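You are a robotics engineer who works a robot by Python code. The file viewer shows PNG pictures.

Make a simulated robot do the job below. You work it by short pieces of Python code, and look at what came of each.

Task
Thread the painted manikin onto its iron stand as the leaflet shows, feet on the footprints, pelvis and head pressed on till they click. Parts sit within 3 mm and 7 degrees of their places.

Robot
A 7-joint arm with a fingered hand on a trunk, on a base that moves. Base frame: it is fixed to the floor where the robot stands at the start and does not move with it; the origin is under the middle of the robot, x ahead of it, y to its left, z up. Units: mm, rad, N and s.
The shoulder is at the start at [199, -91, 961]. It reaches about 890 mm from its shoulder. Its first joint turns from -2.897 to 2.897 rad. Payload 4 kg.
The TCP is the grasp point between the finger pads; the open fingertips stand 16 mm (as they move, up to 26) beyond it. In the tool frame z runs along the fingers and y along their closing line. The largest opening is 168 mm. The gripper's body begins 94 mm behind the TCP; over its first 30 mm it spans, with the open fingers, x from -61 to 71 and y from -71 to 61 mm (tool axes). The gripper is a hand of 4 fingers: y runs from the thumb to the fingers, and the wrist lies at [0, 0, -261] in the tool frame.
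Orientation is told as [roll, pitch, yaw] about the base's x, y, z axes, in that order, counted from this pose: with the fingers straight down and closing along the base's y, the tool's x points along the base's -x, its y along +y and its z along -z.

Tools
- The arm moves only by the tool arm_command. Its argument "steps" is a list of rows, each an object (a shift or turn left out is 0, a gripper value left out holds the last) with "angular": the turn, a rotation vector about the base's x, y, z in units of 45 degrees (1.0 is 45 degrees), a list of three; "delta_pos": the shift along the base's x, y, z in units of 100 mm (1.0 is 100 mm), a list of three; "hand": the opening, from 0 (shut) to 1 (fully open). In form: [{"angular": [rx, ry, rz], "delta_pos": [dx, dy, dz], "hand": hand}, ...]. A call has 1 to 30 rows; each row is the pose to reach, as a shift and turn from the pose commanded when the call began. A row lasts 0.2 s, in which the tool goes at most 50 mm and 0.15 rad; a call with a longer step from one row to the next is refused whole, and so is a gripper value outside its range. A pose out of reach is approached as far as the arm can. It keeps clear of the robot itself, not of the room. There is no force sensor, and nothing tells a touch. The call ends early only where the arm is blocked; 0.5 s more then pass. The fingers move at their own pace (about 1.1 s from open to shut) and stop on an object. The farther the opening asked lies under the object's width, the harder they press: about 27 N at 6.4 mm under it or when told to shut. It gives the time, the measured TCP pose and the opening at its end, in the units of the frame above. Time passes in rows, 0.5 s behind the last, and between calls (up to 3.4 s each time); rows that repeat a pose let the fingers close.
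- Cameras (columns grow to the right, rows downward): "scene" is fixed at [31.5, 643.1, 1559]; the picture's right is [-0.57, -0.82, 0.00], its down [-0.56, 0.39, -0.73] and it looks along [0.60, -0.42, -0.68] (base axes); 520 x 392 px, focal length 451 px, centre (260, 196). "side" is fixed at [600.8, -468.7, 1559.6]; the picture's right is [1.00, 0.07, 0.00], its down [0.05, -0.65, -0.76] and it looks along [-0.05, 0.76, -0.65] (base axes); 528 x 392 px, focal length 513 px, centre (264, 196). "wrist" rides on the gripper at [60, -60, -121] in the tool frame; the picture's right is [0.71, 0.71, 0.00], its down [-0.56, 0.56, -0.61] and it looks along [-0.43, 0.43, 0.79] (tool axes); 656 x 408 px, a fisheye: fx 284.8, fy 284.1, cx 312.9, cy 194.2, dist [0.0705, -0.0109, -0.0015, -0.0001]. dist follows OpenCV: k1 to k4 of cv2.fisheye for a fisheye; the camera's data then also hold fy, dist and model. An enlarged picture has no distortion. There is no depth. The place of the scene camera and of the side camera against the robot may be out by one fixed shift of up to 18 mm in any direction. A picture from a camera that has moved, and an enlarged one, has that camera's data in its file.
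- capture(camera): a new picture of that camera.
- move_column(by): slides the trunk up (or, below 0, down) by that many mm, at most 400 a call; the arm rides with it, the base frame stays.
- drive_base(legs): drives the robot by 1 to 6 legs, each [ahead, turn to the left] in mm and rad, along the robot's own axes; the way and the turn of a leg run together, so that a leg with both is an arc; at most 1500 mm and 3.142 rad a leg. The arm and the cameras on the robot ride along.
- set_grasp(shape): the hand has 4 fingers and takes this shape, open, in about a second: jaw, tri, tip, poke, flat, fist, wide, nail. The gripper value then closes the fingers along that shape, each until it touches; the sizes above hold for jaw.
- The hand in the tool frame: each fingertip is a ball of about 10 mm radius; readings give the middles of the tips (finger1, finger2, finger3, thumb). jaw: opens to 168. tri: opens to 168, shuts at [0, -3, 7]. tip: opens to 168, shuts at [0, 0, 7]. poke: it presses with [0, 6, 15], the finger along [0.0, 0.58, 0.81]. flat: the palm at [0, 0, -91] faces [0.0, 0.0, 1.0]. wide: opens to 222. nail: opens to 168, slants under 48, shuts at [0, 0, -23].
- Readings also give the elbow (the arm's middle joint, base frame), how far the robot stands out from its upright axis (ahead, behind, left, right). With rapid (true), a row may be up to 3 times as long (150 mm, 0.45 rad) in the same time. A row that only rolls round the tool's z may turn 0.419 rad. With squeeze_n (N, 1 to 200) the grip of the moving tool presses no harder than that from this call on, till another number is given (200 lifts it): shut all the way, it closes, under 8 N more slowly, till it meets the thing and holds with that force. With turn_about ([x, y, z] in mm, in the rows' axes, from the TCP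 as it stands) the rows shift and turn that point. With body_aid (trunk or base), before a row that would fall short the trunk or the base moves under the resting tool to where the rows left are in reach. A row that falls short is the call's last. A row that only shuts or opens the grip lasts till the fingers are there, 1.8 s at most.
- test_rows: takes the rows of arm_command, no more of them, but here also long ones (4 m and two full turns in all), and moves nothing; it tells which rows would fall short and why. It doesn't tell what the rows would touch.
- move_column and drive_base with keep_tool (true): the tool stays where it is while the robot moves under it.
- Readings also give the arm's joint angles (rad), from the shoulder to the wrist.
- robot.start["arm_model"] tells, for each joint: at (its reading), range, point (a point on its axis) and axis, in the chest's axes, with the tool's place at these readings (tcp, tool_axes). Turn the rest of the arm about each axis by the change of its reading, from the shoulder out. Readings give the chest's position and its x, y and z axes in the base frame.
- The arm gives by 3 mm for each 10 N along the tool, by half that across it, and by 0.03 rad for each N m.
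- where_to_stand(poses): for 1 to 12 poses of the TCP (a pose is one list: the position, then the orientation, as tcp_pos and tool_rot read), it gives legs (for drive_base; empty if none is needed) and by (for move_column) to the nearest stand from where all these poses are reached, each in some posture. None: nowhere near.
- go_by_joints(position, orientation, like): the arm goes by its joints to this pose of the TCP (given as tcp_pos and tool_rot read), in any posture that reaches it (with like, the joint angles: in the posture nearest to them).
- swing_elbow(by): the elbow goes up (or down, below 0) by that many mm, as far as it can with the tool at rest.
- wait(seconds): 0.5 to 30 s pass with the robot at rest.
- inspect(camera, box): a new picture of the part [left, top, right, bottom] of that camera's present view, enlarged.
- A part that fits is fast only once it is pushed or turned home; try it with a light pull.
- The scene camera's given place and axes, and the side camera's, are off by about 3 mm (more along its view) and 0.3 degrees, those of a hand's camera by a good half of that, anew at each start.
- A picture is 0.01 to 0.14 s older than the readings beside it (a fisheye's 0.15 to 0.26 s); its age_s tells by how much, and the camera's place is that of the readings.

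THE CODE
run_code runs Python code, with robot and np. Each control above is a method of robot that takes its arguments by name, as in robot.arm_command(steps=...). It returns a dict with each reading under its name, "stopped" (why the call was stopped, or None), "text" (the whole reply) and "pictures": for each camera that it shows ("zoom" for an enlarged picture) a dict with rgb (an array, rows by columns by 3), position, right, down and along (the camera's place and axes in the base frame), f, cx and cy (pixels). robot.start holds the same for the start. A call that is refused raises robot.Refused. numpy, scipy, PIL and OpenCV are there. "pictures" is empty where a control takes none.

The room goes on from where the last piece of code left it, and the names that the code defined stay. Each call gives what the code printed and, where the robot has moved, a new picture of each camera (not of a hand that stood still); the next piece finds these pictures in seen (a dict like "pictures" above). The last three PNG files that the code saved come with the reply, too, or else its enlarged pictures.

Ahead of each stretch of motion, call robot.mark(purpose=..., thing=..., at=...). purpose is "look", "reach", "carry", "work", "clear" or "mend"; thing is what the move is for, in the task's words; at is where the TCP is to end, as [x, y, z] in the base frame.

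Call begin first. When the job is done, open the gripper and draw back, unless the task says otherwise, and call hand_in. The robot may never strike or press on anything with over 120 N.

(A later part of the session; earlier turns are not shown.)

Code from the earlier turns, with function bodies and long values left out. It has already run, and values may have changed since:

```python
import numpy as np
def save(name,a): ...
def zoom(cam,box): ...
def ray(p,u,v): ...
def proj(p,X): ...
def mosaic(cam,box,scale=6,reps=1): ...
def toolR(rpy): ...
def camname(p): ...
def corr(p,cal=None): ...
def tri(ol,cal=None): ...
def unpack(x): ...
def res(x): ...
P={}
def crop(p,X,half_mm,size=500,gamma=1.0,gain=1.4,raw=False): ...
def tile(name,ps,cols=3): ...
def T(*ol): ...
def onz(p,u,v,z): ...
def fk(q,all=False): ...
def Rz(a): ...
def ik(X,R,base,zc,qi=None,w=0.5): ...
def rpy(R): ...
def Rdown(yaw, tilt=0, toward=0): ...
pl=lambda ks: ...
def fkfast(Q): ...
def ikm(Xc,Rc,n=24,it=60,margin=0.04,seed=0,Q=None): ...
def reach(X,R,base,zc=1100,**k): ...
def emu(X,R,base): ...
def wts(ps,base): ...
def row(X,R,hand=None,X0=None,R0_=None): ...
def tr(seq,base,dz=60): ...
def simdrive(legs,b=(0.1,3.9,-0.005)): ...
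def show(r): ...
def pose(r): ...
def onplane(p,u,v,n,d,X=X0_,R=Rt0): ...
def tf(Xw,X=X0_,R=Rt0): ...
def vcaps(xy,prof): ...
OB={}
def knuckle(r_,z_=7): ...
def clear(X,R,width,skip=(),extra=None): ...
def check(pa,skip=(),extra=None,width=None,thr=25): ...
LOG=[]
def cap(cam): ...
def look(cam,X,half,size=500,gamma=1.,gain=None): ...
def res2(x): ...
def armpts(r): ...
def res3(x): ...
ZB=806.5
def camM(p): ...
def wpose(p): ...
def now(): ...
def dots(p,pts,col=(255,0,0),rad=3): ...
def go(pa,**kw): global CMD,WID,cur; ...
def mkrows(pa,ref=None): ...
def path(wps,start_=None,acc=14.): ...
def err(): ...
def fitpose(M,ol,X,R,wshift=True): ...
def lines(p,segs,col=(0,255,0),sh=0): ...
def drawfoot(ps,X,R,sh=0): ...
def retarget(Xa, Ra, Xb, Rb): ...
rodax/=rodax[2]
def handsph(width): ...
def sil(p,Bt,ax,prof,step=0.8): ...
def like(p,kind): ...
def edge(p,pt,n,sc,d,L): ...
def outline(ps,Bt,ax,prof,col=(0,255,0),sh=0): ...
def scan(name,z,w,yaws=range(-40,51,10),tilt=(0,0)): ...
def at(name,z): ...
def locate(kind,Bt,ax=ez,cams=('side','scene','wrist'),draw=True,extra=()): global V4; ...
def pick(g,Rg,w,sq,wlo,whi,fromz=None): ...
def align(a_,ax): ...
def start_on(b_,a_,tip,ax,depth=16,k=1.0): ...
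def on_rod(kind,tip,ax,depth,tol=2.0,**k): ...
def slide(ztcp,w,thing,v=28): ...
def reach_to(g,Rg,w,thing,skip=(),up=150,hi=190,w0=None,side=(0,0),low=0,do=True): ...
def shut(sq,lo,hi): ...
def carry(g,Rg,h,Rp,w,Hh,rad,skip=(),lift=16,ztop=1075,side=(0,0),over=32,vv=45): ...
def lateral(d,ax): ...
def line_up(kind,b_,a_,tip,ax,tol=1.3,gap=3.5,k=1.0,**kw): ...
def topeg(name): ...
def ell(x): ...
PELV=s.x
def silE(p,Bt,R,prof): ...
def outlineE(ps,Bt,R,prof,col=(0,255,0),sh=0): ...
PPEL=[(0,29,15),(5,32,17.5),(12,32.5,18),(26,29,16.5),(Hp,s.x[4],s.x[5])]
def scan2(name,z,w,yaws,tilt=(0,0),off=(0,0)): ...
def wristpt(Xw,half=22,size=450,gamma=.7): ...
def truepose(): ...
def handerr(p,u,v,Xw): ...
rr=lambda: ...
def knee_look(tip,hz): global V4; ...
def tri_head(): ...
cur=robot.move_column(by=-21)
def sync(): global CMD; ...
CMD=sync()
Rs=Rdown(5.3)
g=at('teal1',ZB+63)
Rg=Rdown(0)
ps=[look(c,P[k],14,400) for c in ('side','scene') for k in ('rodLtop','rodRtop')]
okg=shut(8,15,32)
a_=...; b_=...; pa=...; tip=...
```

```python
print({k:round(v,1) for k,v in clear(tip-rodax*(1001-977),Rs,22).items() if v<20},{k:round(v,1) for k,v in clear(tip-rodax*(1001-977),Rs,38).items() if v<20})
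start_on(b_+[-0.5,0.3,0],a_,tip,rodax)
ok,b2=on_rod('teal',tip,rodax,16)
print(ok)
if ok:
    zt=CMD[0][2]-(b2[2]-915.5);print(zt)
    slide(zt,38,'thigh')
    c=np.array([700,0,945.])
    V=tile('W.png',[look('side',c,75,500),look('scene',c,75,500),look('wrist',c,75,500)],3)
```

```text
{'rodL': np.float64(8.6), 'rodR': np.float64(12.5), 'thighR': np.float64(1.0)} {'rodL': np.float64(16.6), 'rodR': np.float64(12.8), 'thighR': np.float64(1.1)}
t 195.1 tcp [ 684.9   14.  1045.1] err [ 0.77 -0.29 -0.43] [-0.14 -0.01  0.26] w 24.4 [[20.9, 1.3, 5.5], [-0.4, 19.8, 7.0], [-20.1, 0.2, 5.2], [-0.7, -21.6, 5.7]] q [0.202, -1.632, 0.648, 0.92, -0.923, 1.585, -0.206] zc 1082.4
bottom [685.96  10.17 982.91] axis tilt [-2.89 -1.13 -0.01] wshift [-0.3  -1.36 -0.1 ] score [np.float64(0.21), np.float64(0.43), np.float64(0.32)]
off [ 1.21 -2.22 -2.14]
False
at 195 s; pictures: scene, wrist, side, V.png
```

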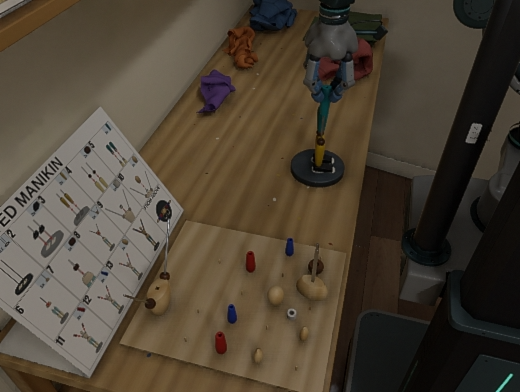

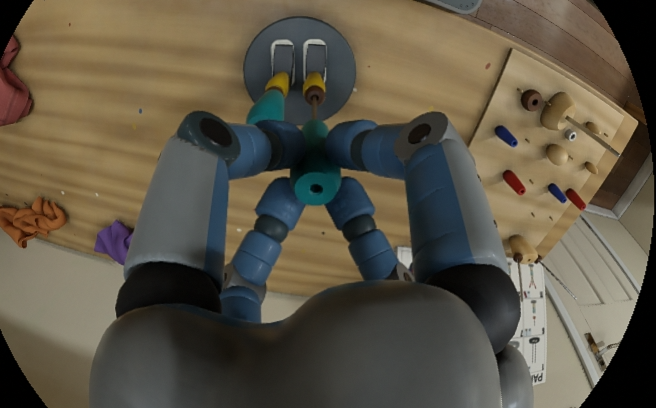

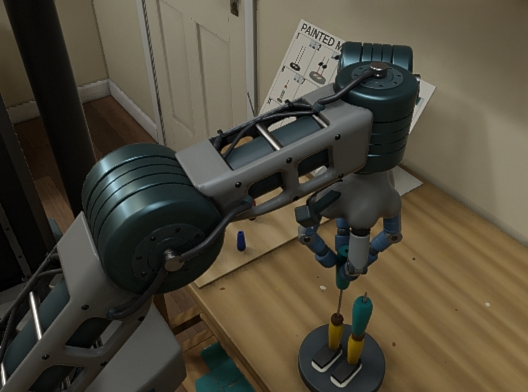

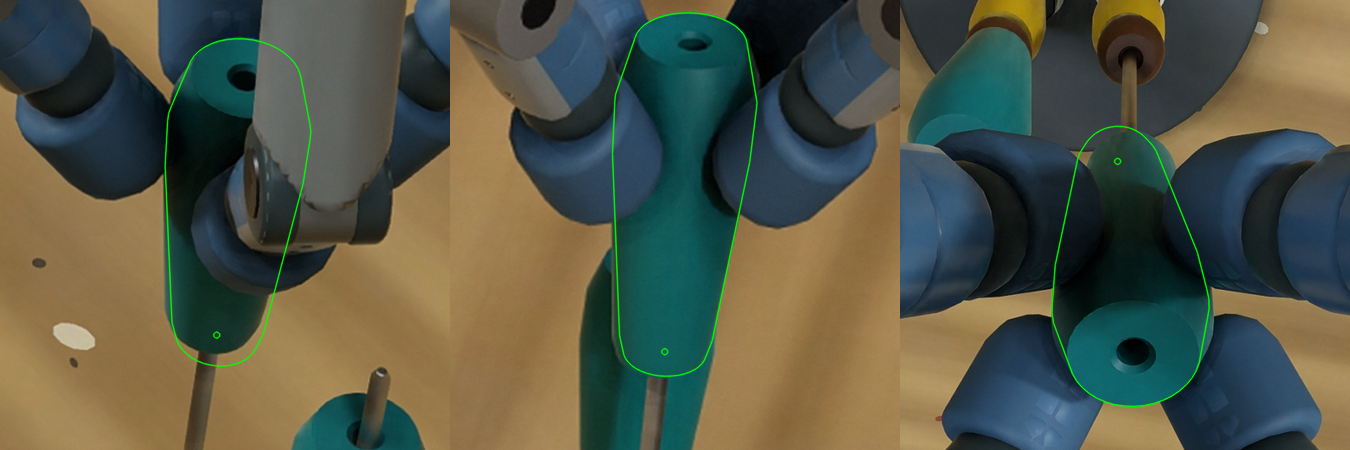

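```python
X2=tip-rodax*(1001-978.5)+[-0.3,0.8,0]
go(path([(X2,Rs,0,0,28)],acc=11))
robot.mark(purpose='clear',thing='thigh',at=[float(v) for v in X2+[0,0,100]]);go([(CMD[0],CMD[1],38)])
c=np.array([700,0,960.])
V=tile('W.png',[look('side',c,75,500),look('scene',c,75,500),look('wrist',c,75,500)],3)
print(PELV,PPEL)
print(OB['pelvis'],OB['spine'])
```

```text
t 196.4 tcp [683.7  12.6 979.3] err [-0.79 -0.57  0.74] [-0.11 -0.07  0.2 ] w 24.6 [[20.9, 1.3, 5.5], [-0.4, 19.8, 7.0], [-20.1, 0.2, 5.2], [-0.7, -21.6, 5.7]] q [0.476, -1.873, 0.956, 0.613, -1.052, 1.574, -0.112] zc 1082.4
t 197.5 tcp [683.6  12.1 978.1] err [-0.89 -1.07 -0.46] [-0.06 -0.01  0.26] w 39.4 [[27.7, 0.4, 5.8], [-0.5, 28.1, 5.9], [-28.7, -0.5, 7.0], [-0.2, -29.4, 6.9]] q [0.48, -1.874, 0.956, 0.614, -1.056, 1.573, -0.112] zc 1082.4
[409.18 262.08 843.77  27.31  22.51  12.3 ] [(0, 29, 15), (5, 32, 17.5), (12, 32.5, 18), (26, 29, 16.5), (np.float64(37.266649329375014), np.float64(22.509440858615122), np.float64(12.298991291406134))]
[(array([395.85, 255.19, 818.5 ]), array([422.51, 268.96, 818.5 ]), 18), (array([397.63, 256.11, 829.5 ]), array([420.73, 268.04, 829.5 ]), 15)] [(array([409.18, 262.08, 806.5 ]), array([409.61, 262.24, 951.05]), 4.5)]
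at 198 s; pictures: scene, wrist, side, W.png
```

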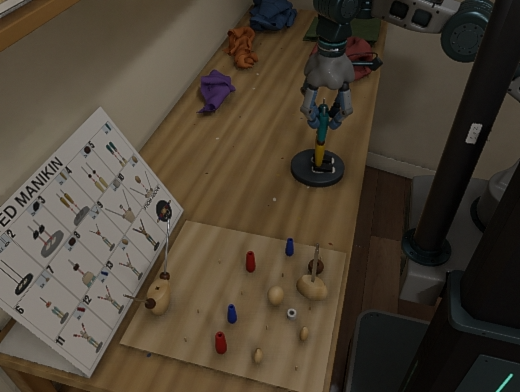

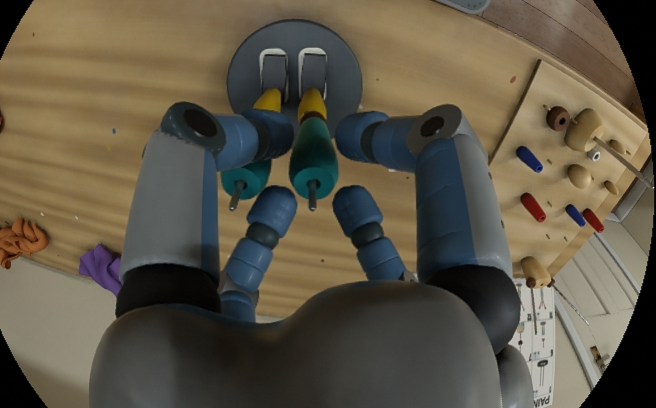

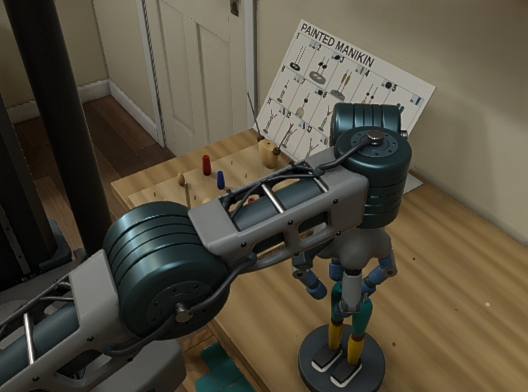

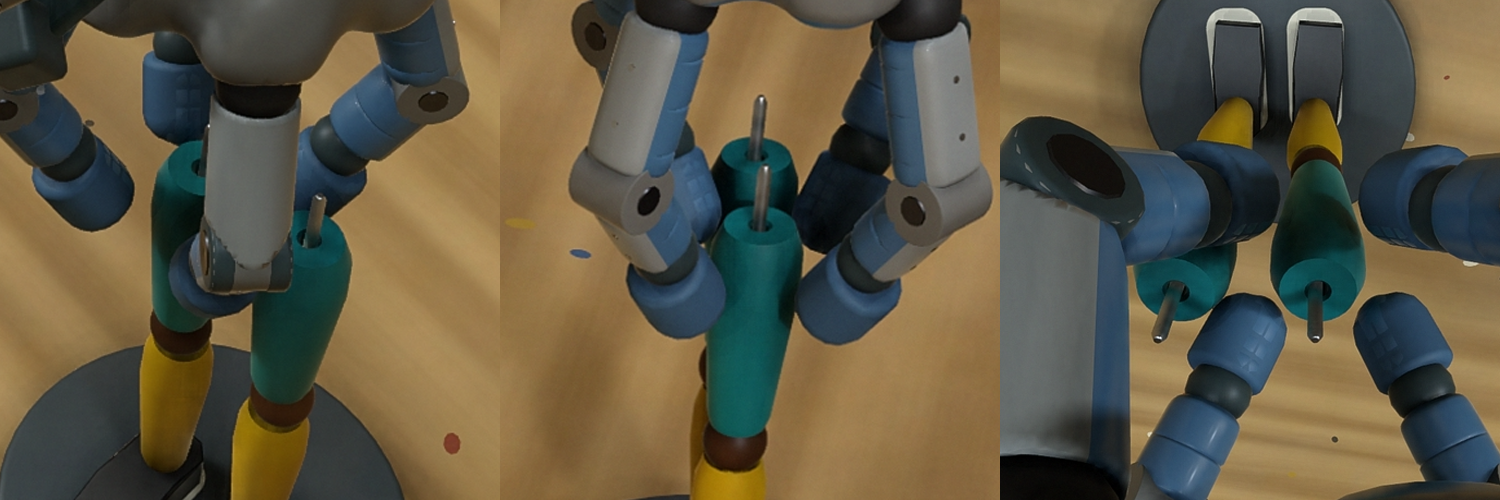

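```python
topeg('teal1')
OB['thighL']=[(np.array([685.4,12.1,925]),np.array([685.1,12.2,950]),11.5),(np.array([685.1,12.2,955]),np.array([684.9,12.3,971]),13.6)]
print(sorted([round(float(np.mean(np.linalg.norm(np.array(l['fingertips'])[:,:2],axis=1))),1) for l in LOG if 'fingertips' in l])[:12])
pc=np.array([409.3,262.1,880.])
ps=[look('scene',pc,85,600),look('scene',pc-[0,0,50],42,600),look('scene',pc+[0,0,62],16,600)]
V=tile('V.png',ps,3)
g=np.array([409.4,262.15,866.5])
for y in (27.3,117.3,-62.7):
    Rg=Rdown(y)
    pa=path([(CMD[0]+rodax*95,None,None,42,45),(np.r_[g[:2],1060],Rg,34,60,45),(g+[0,0,22],Rg,34,5,30),(g,Rg,34,0,12)])
    print(y);ok=check(pa,skip=())
z=robot.inspect(camera='scene',box=[0,100,190,380]);save('L.png',z['pictures']['zoom']['rgb']*1.5)
```

```text
[10.5, 11.3, 11.5, 11.6, 11.8, 12.1, 13.4, 14.1, 15.8, 16.5, 17.0, 17.1]
27.3
20 rows; clearances {'spine': (np.float64(2.0), 19), 'thighR': (np.float64(3.2), 0), 'thighL': (np.float64(5.6), 0), 'pelvis': (np.float64(6.5), 19), 'rodR': (np.float64(13.4), 0), 'rodL': (np.float64(15.8), 0)}
every row is in reach
117.3
27 rows; clearances {'spine': (np.float64(2.0), 26), 'thighR': (np.float64(3.2), 0), 'thighL': (np.float64(5.6), 0), 'pelvis': (np.float64(6.5), 26), 'rodR': (np.float64(13.4), 0), 'rodL': (np.float64(15.8), 0)}
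every row is in reach
-62.7
21 rows; clearances {'spine': (np.float64(2.0), 20), 'thighR': (np.float64(3.3), 0), 'thighL': (np.float64(5.6), 0), 'pelvis': (np.float64(6.5), 20), 'rodR': (np.float64(13.4), 0), 'rodL': (np.float64(15.8), 0)}
every row is in reach
at 198 s; pictures: scene, wrist, side, V.png, L.png
```

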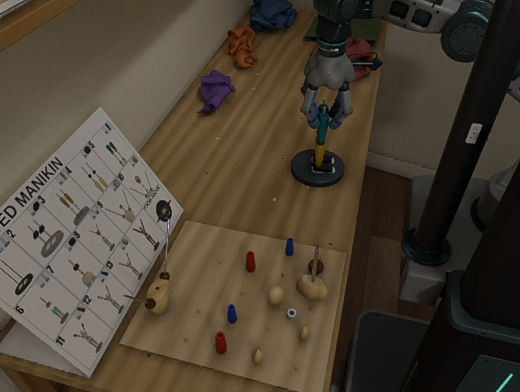

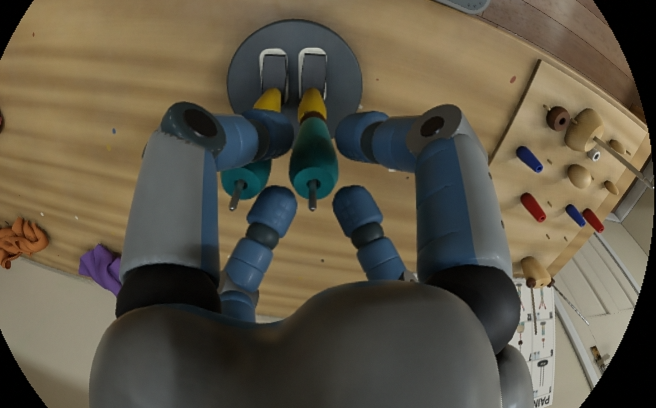

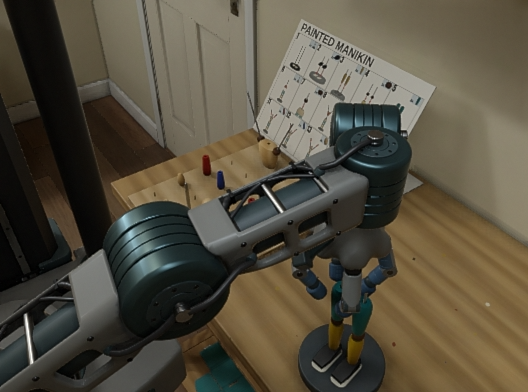

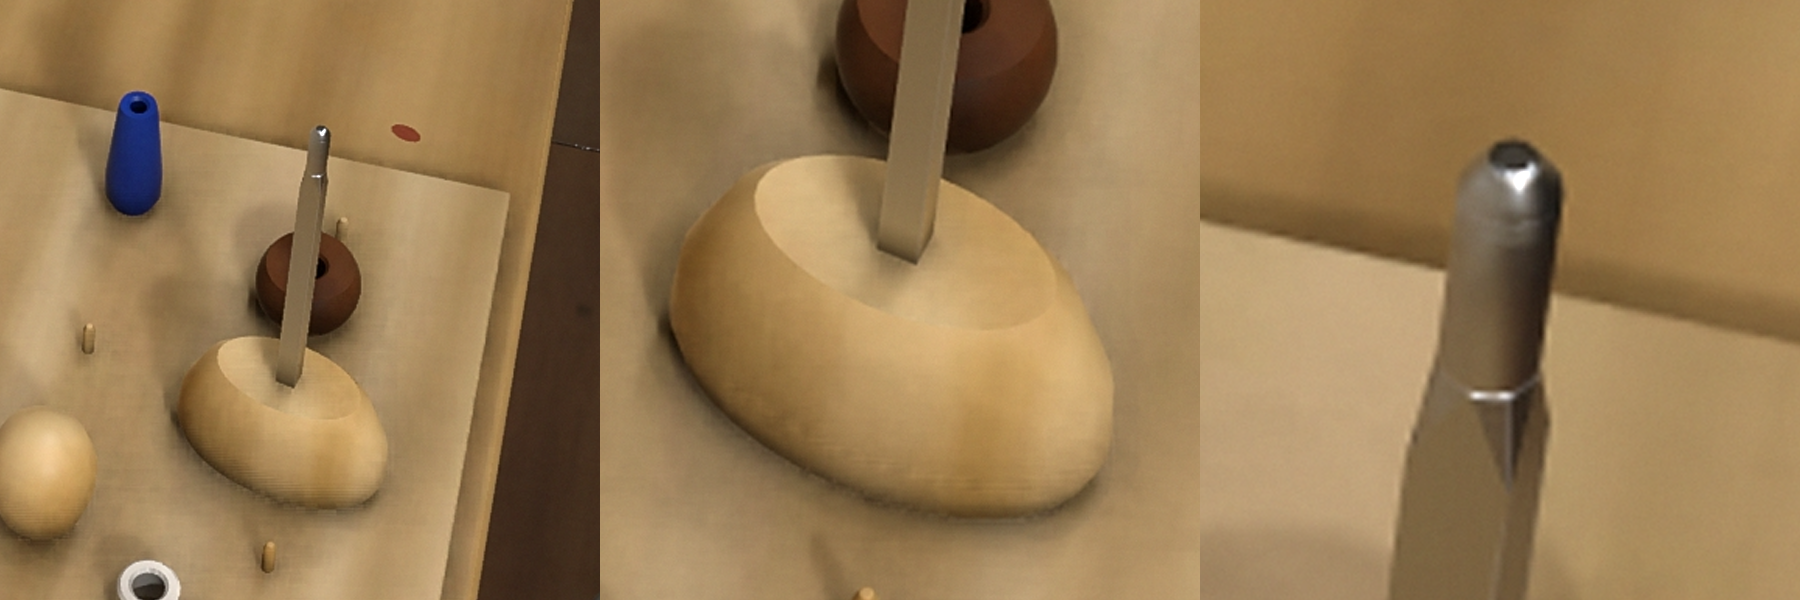

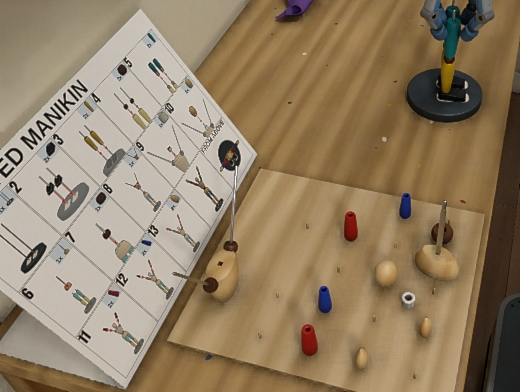

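```python
Rg=Rdown(27.3);g=np.array([409.4,262.15,868.])
pa=path([(CMD[0]+rodax*95,None,None,42,45),(np.r_[g[:2],1050],Rg,34,55,45),(g+[0,0,25],Rg,34,5,30),(g,Rg,34,0,12)])
ok=check(pa);print(np.array([p[0] for p in pa]).round()[-9:])
if ok:
    robot.mark(purpose='reach',thing='pelvis',at=[float(v) for v in g]);go(pa,squeeze_n=10)
    c=np.array([409.3,262.1,860.])
    ps=[look(k,c,55,550) for k in ('side','scene','wrist')]
    V=tile('V.png',ps,3)
```

```text
20 rows; clearances {'thighR': (np.float64(3.2), 0), 'spine': (np.float64(3.5), 19), 'thighL': (np.float64(5.6), 0), 'pelvis': (np.float64(7.8), 19), 'rodR': (np.float64(13.4), 0), 'rodL': (np.float64(15.8), 0)}
every row is in reach
[[ 423.  250. 1042.]
 [ 410.  261. 1009.]
 [ 409.  262.  978.]
 [ 409.  262.  949.]
 [ 409.  262.  919.]
 [ 409.  262.  899.]
 [ 409.  262.  888.]
 [ 409.  262.  876.]
 [ 409.  262.  868.]]
t 202.0 tcp [408. 262. 869.] err [-1.4  -0.15  1.  ] [-0.31 -0.16 -0.14] w 33.5 [[26.3, -0.5, 6.9], [0.5, 26.3, 6.9], [-27.8, 0.0, 7.5], [0.2, -26.6, 5.6]] q [0.024, -2.26, 1.372, 0.199, -1.14, 1.574, 0.436] zc 1076.0
at 202 s; pictures: scene, wrist, side, V.png
```

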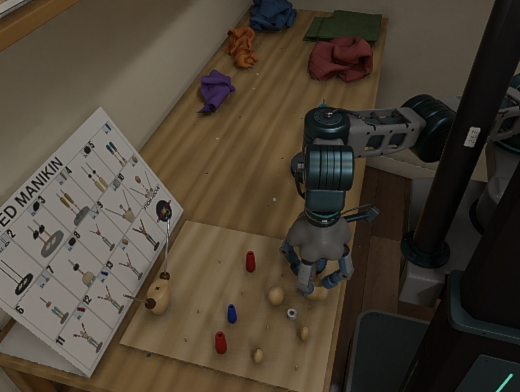

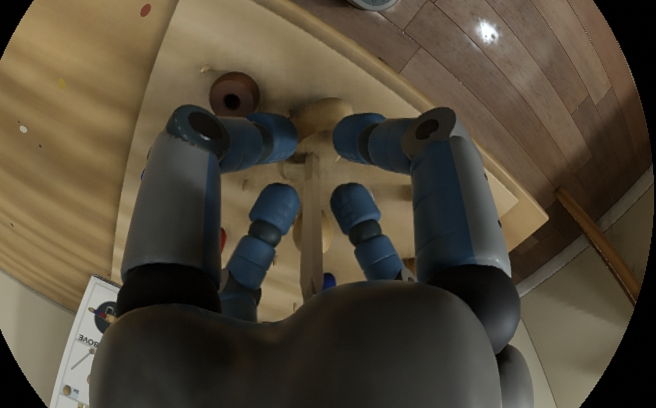

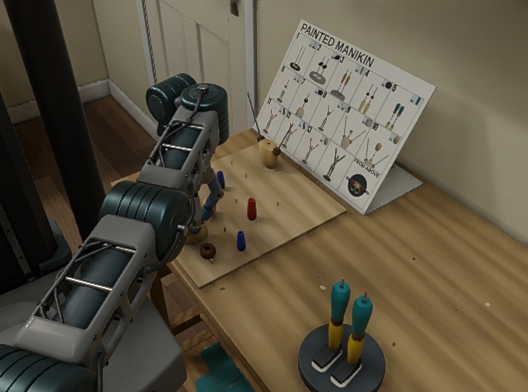

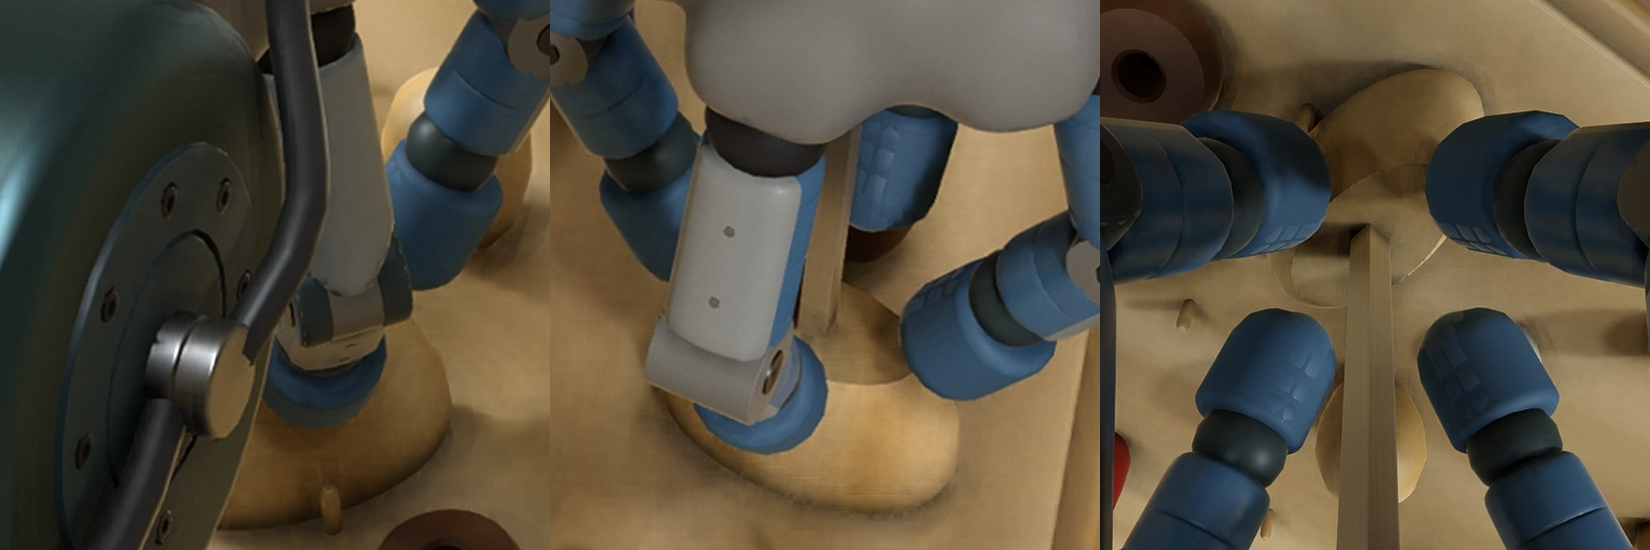

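```python
g=g+[1.6,-0.4,-1]
go([(g,Rg,26),(g,Rg,0)],squeeze_n=15);print(rr())
c=np.array([409.3,262.1,860.])
ps=[look(k,c,55,550) for k in ('scene','wrist')]
V=tile('V.png',ps,3)
Rp=Rdown(-39.3);mid=(P['rodLtop']+P['rodRtop'])/2;print(mid,np.degrees(np.arctan2(*(P['rodRtop']-P['rodLtop'])[[1,0]])))
h=mid+rodax*(61+7)
pa=path([(g+[0,0,18],Rg,0,0,9),(np.r_[g[:2]+[10,-10],1095],Rg,0,90,40),(np.r_[h[:2],h[2]+26],Rp,0,24,36),(h,Rp,0,0,14)],acc=11)
ex=np.array([[x,0,z,18] for x in (-14,0,14) for z in (35,45)])
ok=check(pa,skip=('pelvis','spine'),width=3,extra=ex)
print(np.array([p[0] for p in pa]).round())
```

```text
t 204.1 tcp [409.8 263.7 866.1] err [-1.2   1.95 -0.9 ] [-0.2  -0.1  -0.14] w 2.4 [[9.4, 0.6, 7.4], [0.1, 8.9, 7.3], [-9.7, 0.2, 7.4], [0.1, -10.7, 6.5]] q [0.028, -2.258, 1.379, 0.192, -1.141, 1.573, 0.433] zc 1076.0
9.680555041893106
[ 699.51    0.48 1000.98] -38.891948518027306
22 rows; clearances {'peg5': (np.float64(3.6), 0), 'board': (np.float64(3.9), 0), 'rodL': (np.float64(5.0), 21), 'rodR': (np.float64(5.3), 21), 'thighL': (np.float64(21.6), 21), 'thighR': (np.float64(21.7), 21), 'peg6': (np.float64(22.1), 0), 'waist': (np.float64(22.5), 0)}
every row is in reach
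[[ 411.  262.  873.]
 [ 411.  262.  882.]
 [ 411.  262.  890.]
 [ 412.  261.  907.]
 [ 413.  259.  934.]
 [ 415.  258.  972.]
 [ 417.  256. 1011.]
 [ 424.  249. 1050.]
 [ 443.  232. 1079.]
 [ 459.  217. 1090.]
 [ 483.  196. 1095.]
 [ 509.  172. 1095.]
 [ 536.  148. 1095.]
 [ 562.  124. 1095.]
 [ 589.  100. 1095.]
 [ 615.   76. 1095.]
 [ 642.   52. 1095.]
 [ 668.   29. 1095.]
 [ 685.   14. 1095.]
 [ 693.    6. 1091.]
 [ 699.    1. 1076.]
 [ 699.    1. 1069.]]
at 204 s; pictures: scene, wrist, side, V.png
```

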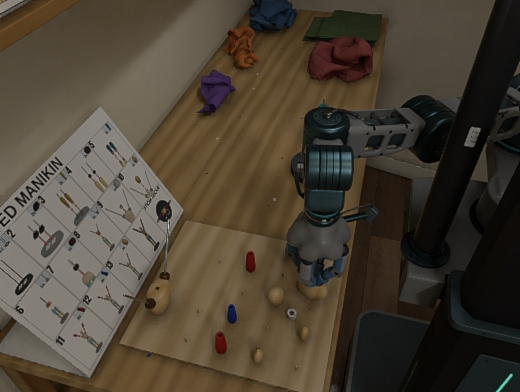

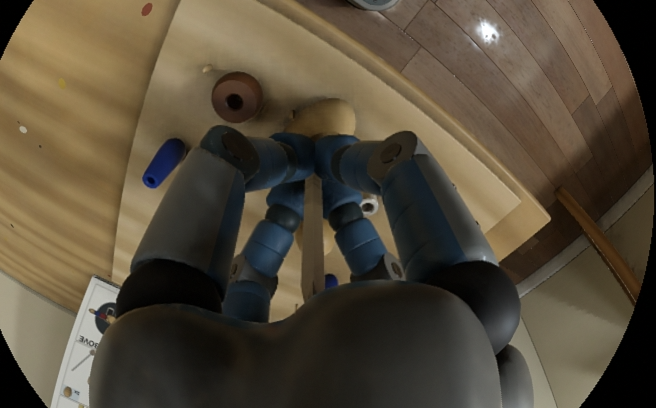

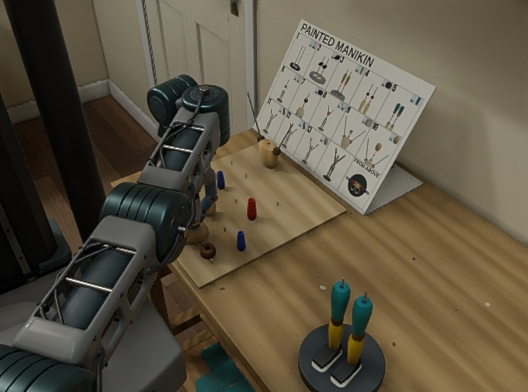

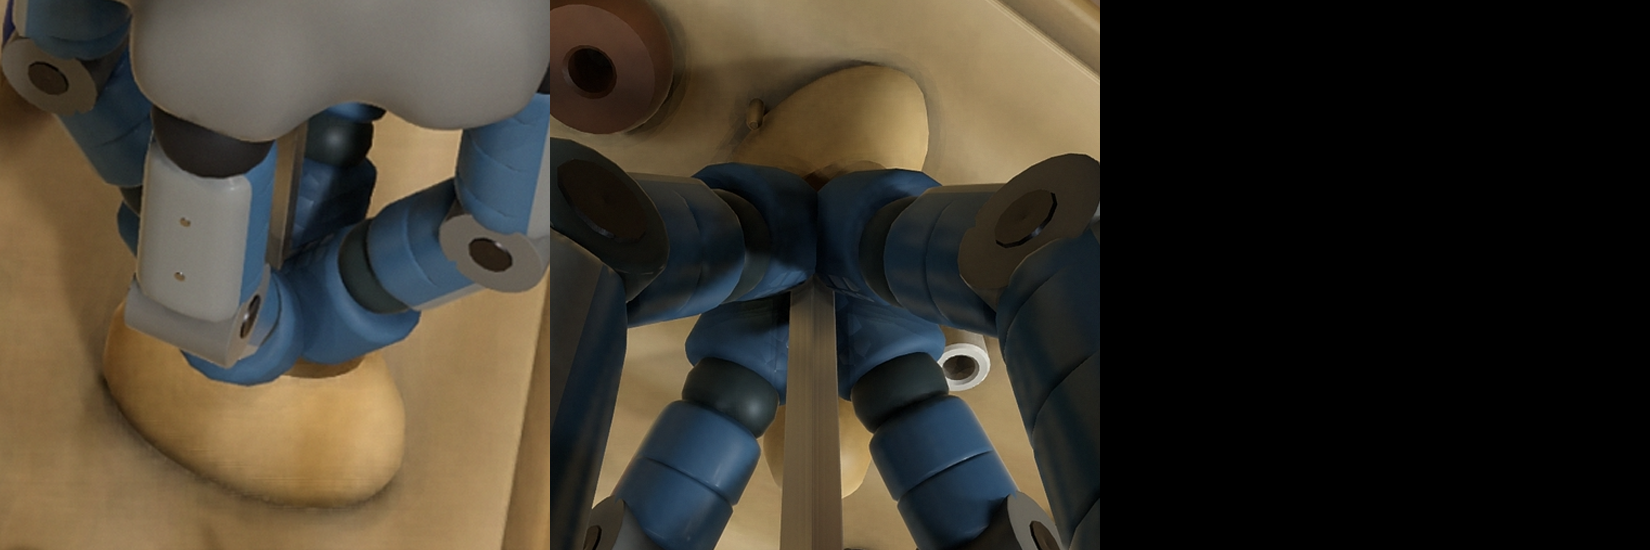

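```python
Rp=Rdown(-38.9)
robot.mark(purpose='carry',thing='pelvis',at=[float(v) for v in mid+[0,0,44]])
go(path([(g+[0,0,22],Rg,0,0,9)],acc=8));print(rr())
c=np.array([409.3,262.1,860.])
ps=[look(k,c,60,550) for k in ('side','scene','wrist')]
outlineE(ps,np.array([409.2,262.1,ZB+22]),Rz(27.3),PPEL)
V=tile('V.png',ps,3)
```

```text
t 205.4 tcp [409.8 261.7 888.1] err [-1.2  -0.05 -0.9 ] [-0.15 -0.21 -0.14] w 3.8 [[9.4, 0.6, 7.4], [0.1, 8.9, 7.3], [-9.7, 0.2, 7.4], [0.0, -11.0, 5.2]] q [0.017, -2.251, 1.292, 0.279, -1.134, 1.574, 0.429] zc 1076.0
9.75543822201402
at 205 s; pictures: scene, wrist, side, V.png
```

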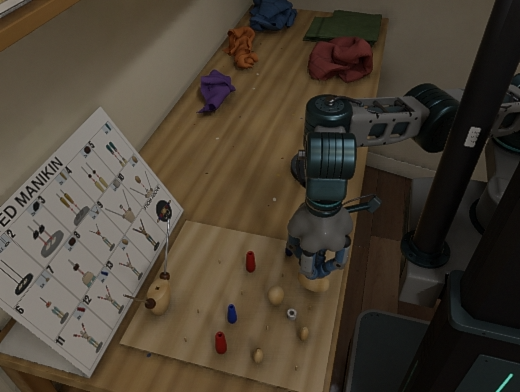

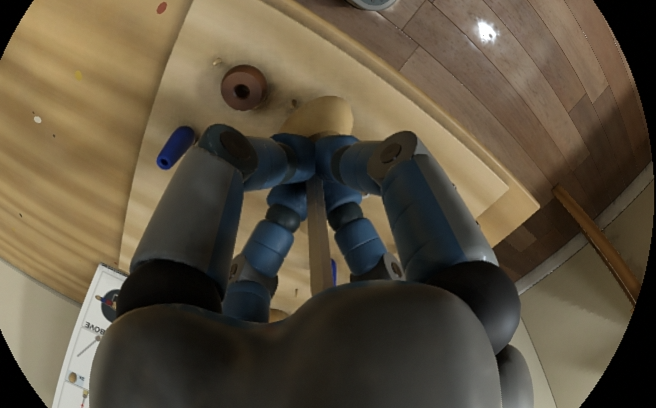

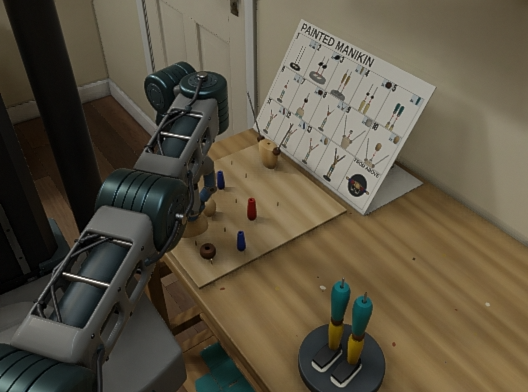

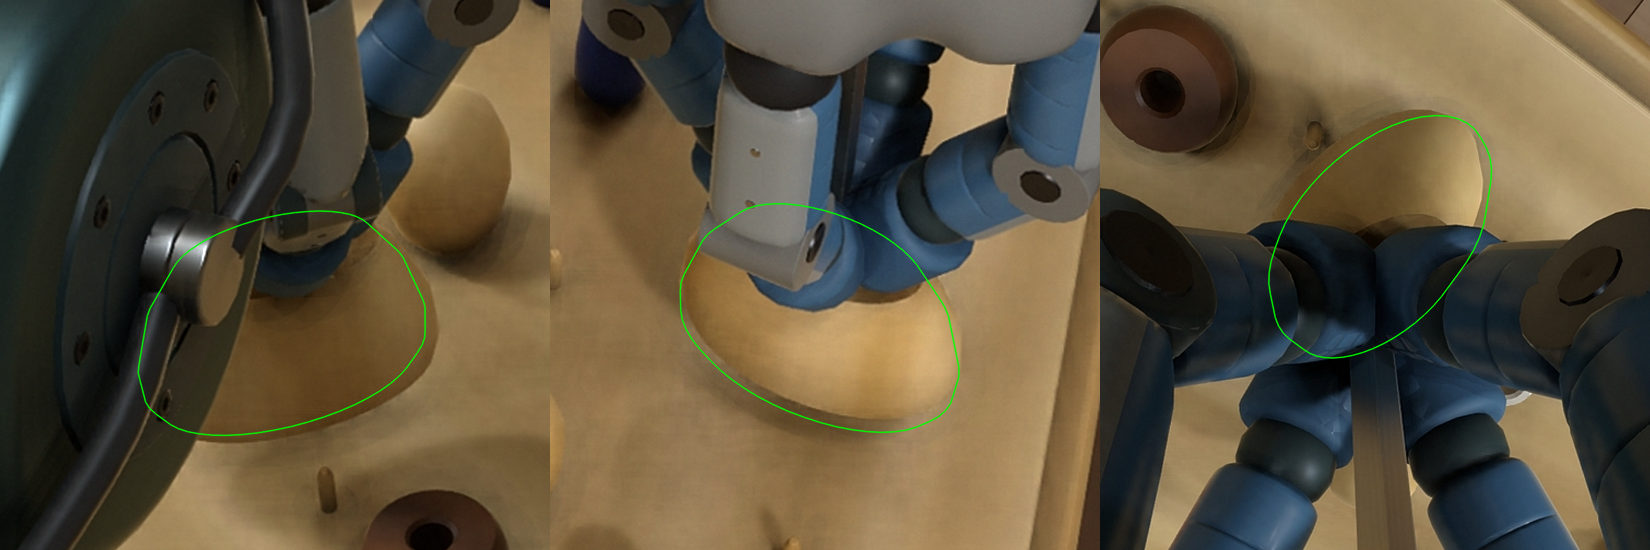

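```python
h=mid+rodax*(60+9)
pa=path([(np.r_[g[:2]+[10,-10],1095],Rg,0,90,40),(np.r_[h[:2],h[2]+26],Rp,0,24,36),(h,Rp,0,0,14)],acc=10)
ok=check(pa,skip=('pelvis','spine'),width=3,extra=ex)
if ok:
    go(pa);print(rr())
    c=mid+[0,0,35]
    ps=[look(k,c,55,600) for k in ('side','scene','wrist')]
    outlineE(ps,mid+[0,0,9],Rz(-38.9),PPEL)
    V=tile('V.png',ps,3)
    ps=[look(k,np.array([409.2,262.1,812]),32,600) for k in ('scene','side')]
    W=tile('W.png',ps,2)
```

```text
21 rows; clearances {'rodL': (np.float64(5.9), 20), 'rodR': (np.float64(6.3), 20), 'peg5': (np.float64(18.4), 0), 'thighL': (np.float64(22.6), 20), 'thighR': (np.float64(22.7), 20)}
every row is in reach
t 210.1 tcp [ 700.4    0.9 1069.6] err [ 1.27  0.16 -0.38] [-0.14 -0.26 -0.  ] w 3.9 [[9.4, 0.6, 7.4], [-0.1, 8.0, 7.3], [-10.1, 0.3, 6.3], [0.0, -11.0, 5.2]] q [0.033, -1.44, 0.476, 1.087, -0.728, 1.578, 0.347] zc 1076.0
9.63105222757411
at 210 s; pictures: scene, wrist, side, V.png, W.png
```

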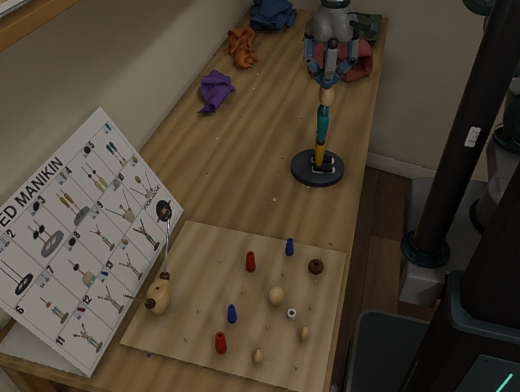

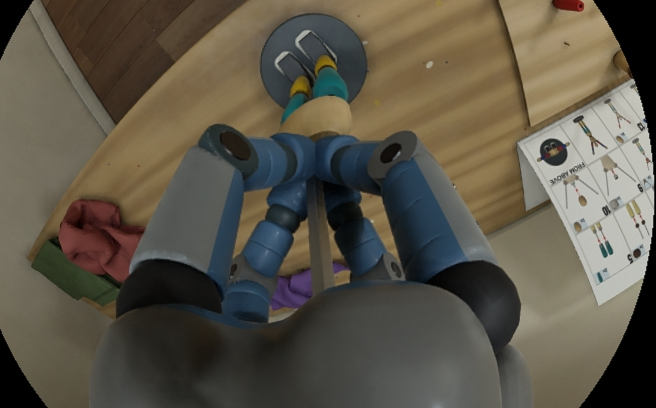

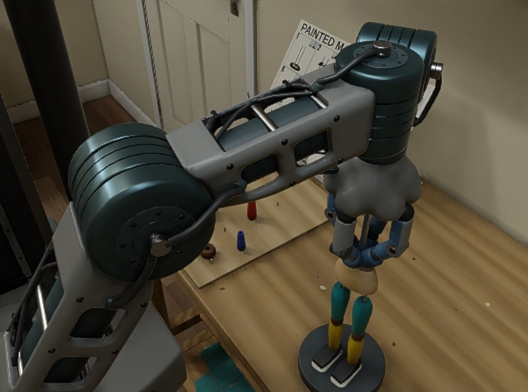

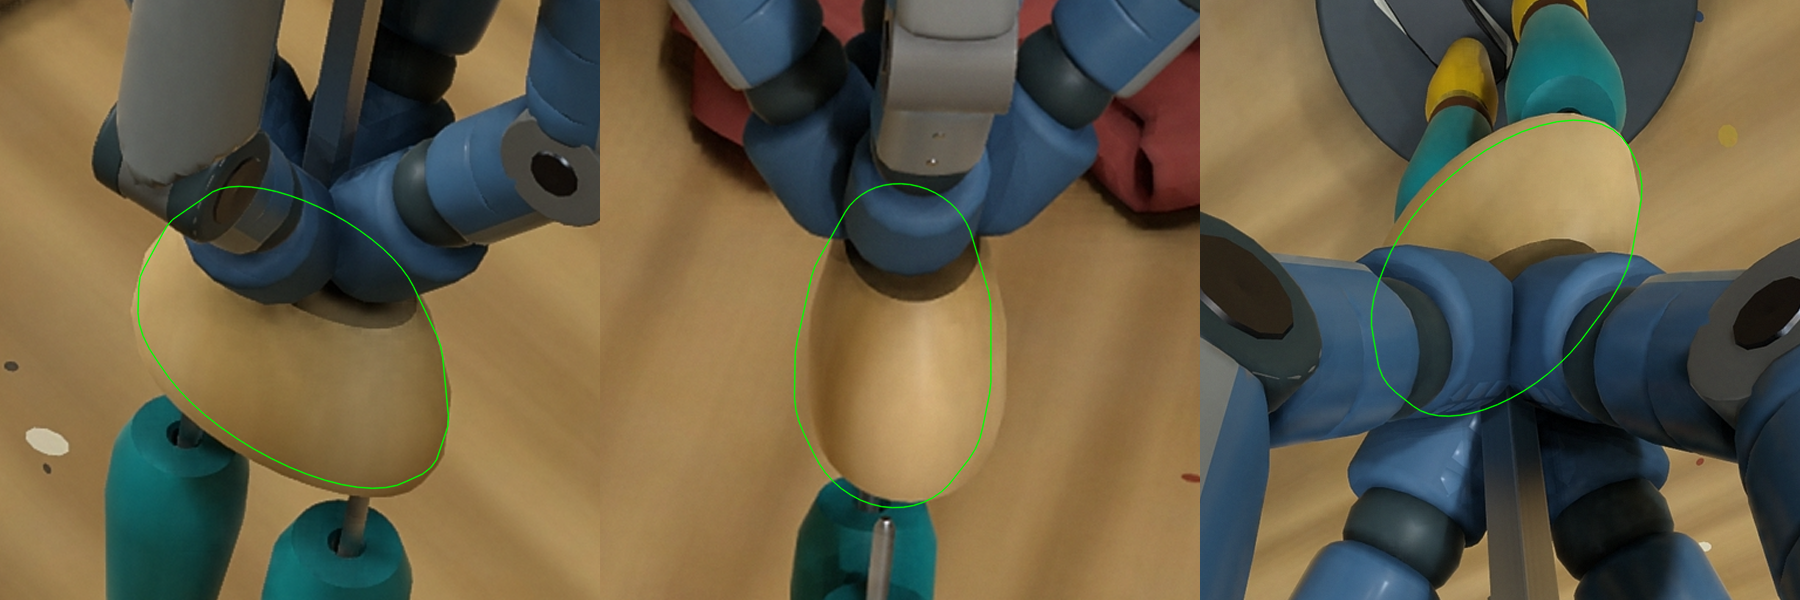

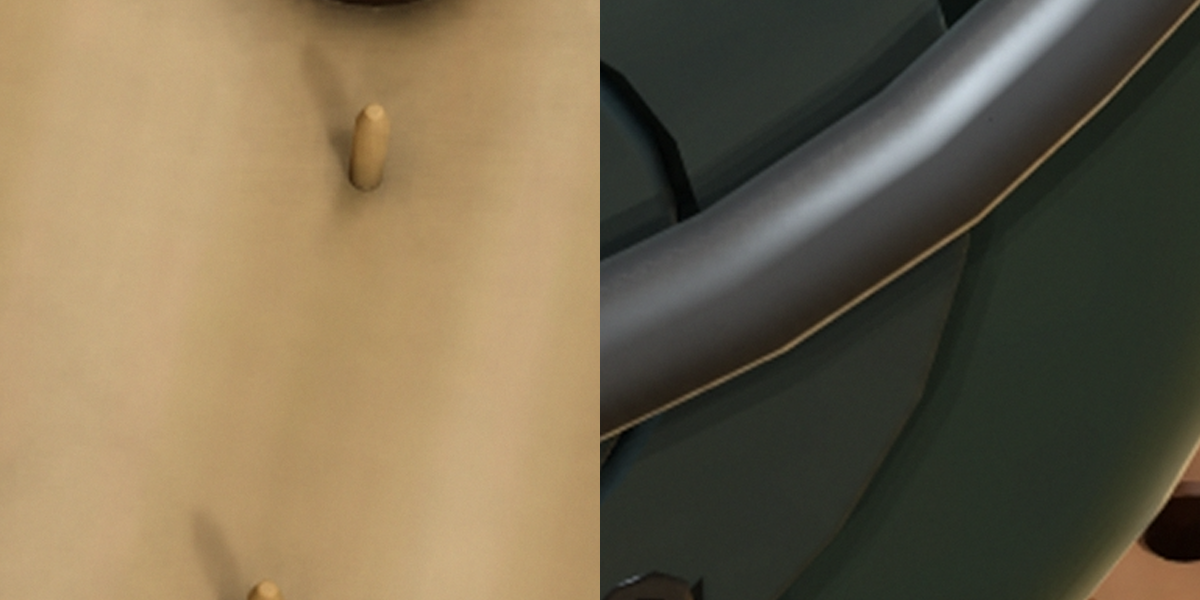

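```python
def spine_mesh(Bt,R,z0=37.3,z1=127,hw=2.5):
    return [(Bt+R@[sx*hw,sy*hw,z0],Bt+R@[sx*hw,sy*hw,z1]) for sx in (1,-1) for sy in (1,-1)]
c=mid+[0,0,27]
ps=[look('side',c,42,800),look('scene',c,42,800),look('side',mid+[0,0,100],42,800),look('wrist',mid+[0,0,95],34,800,gain=2)]
V=tile('V.png',ps,2)
ps2=[look('wrist',c,42,800),look('scene',mid+[0,0,100],50,800)]
W=tile('W.png',ps2,2)
```

```text
at 210 s; pictures: V.png, W.png
```

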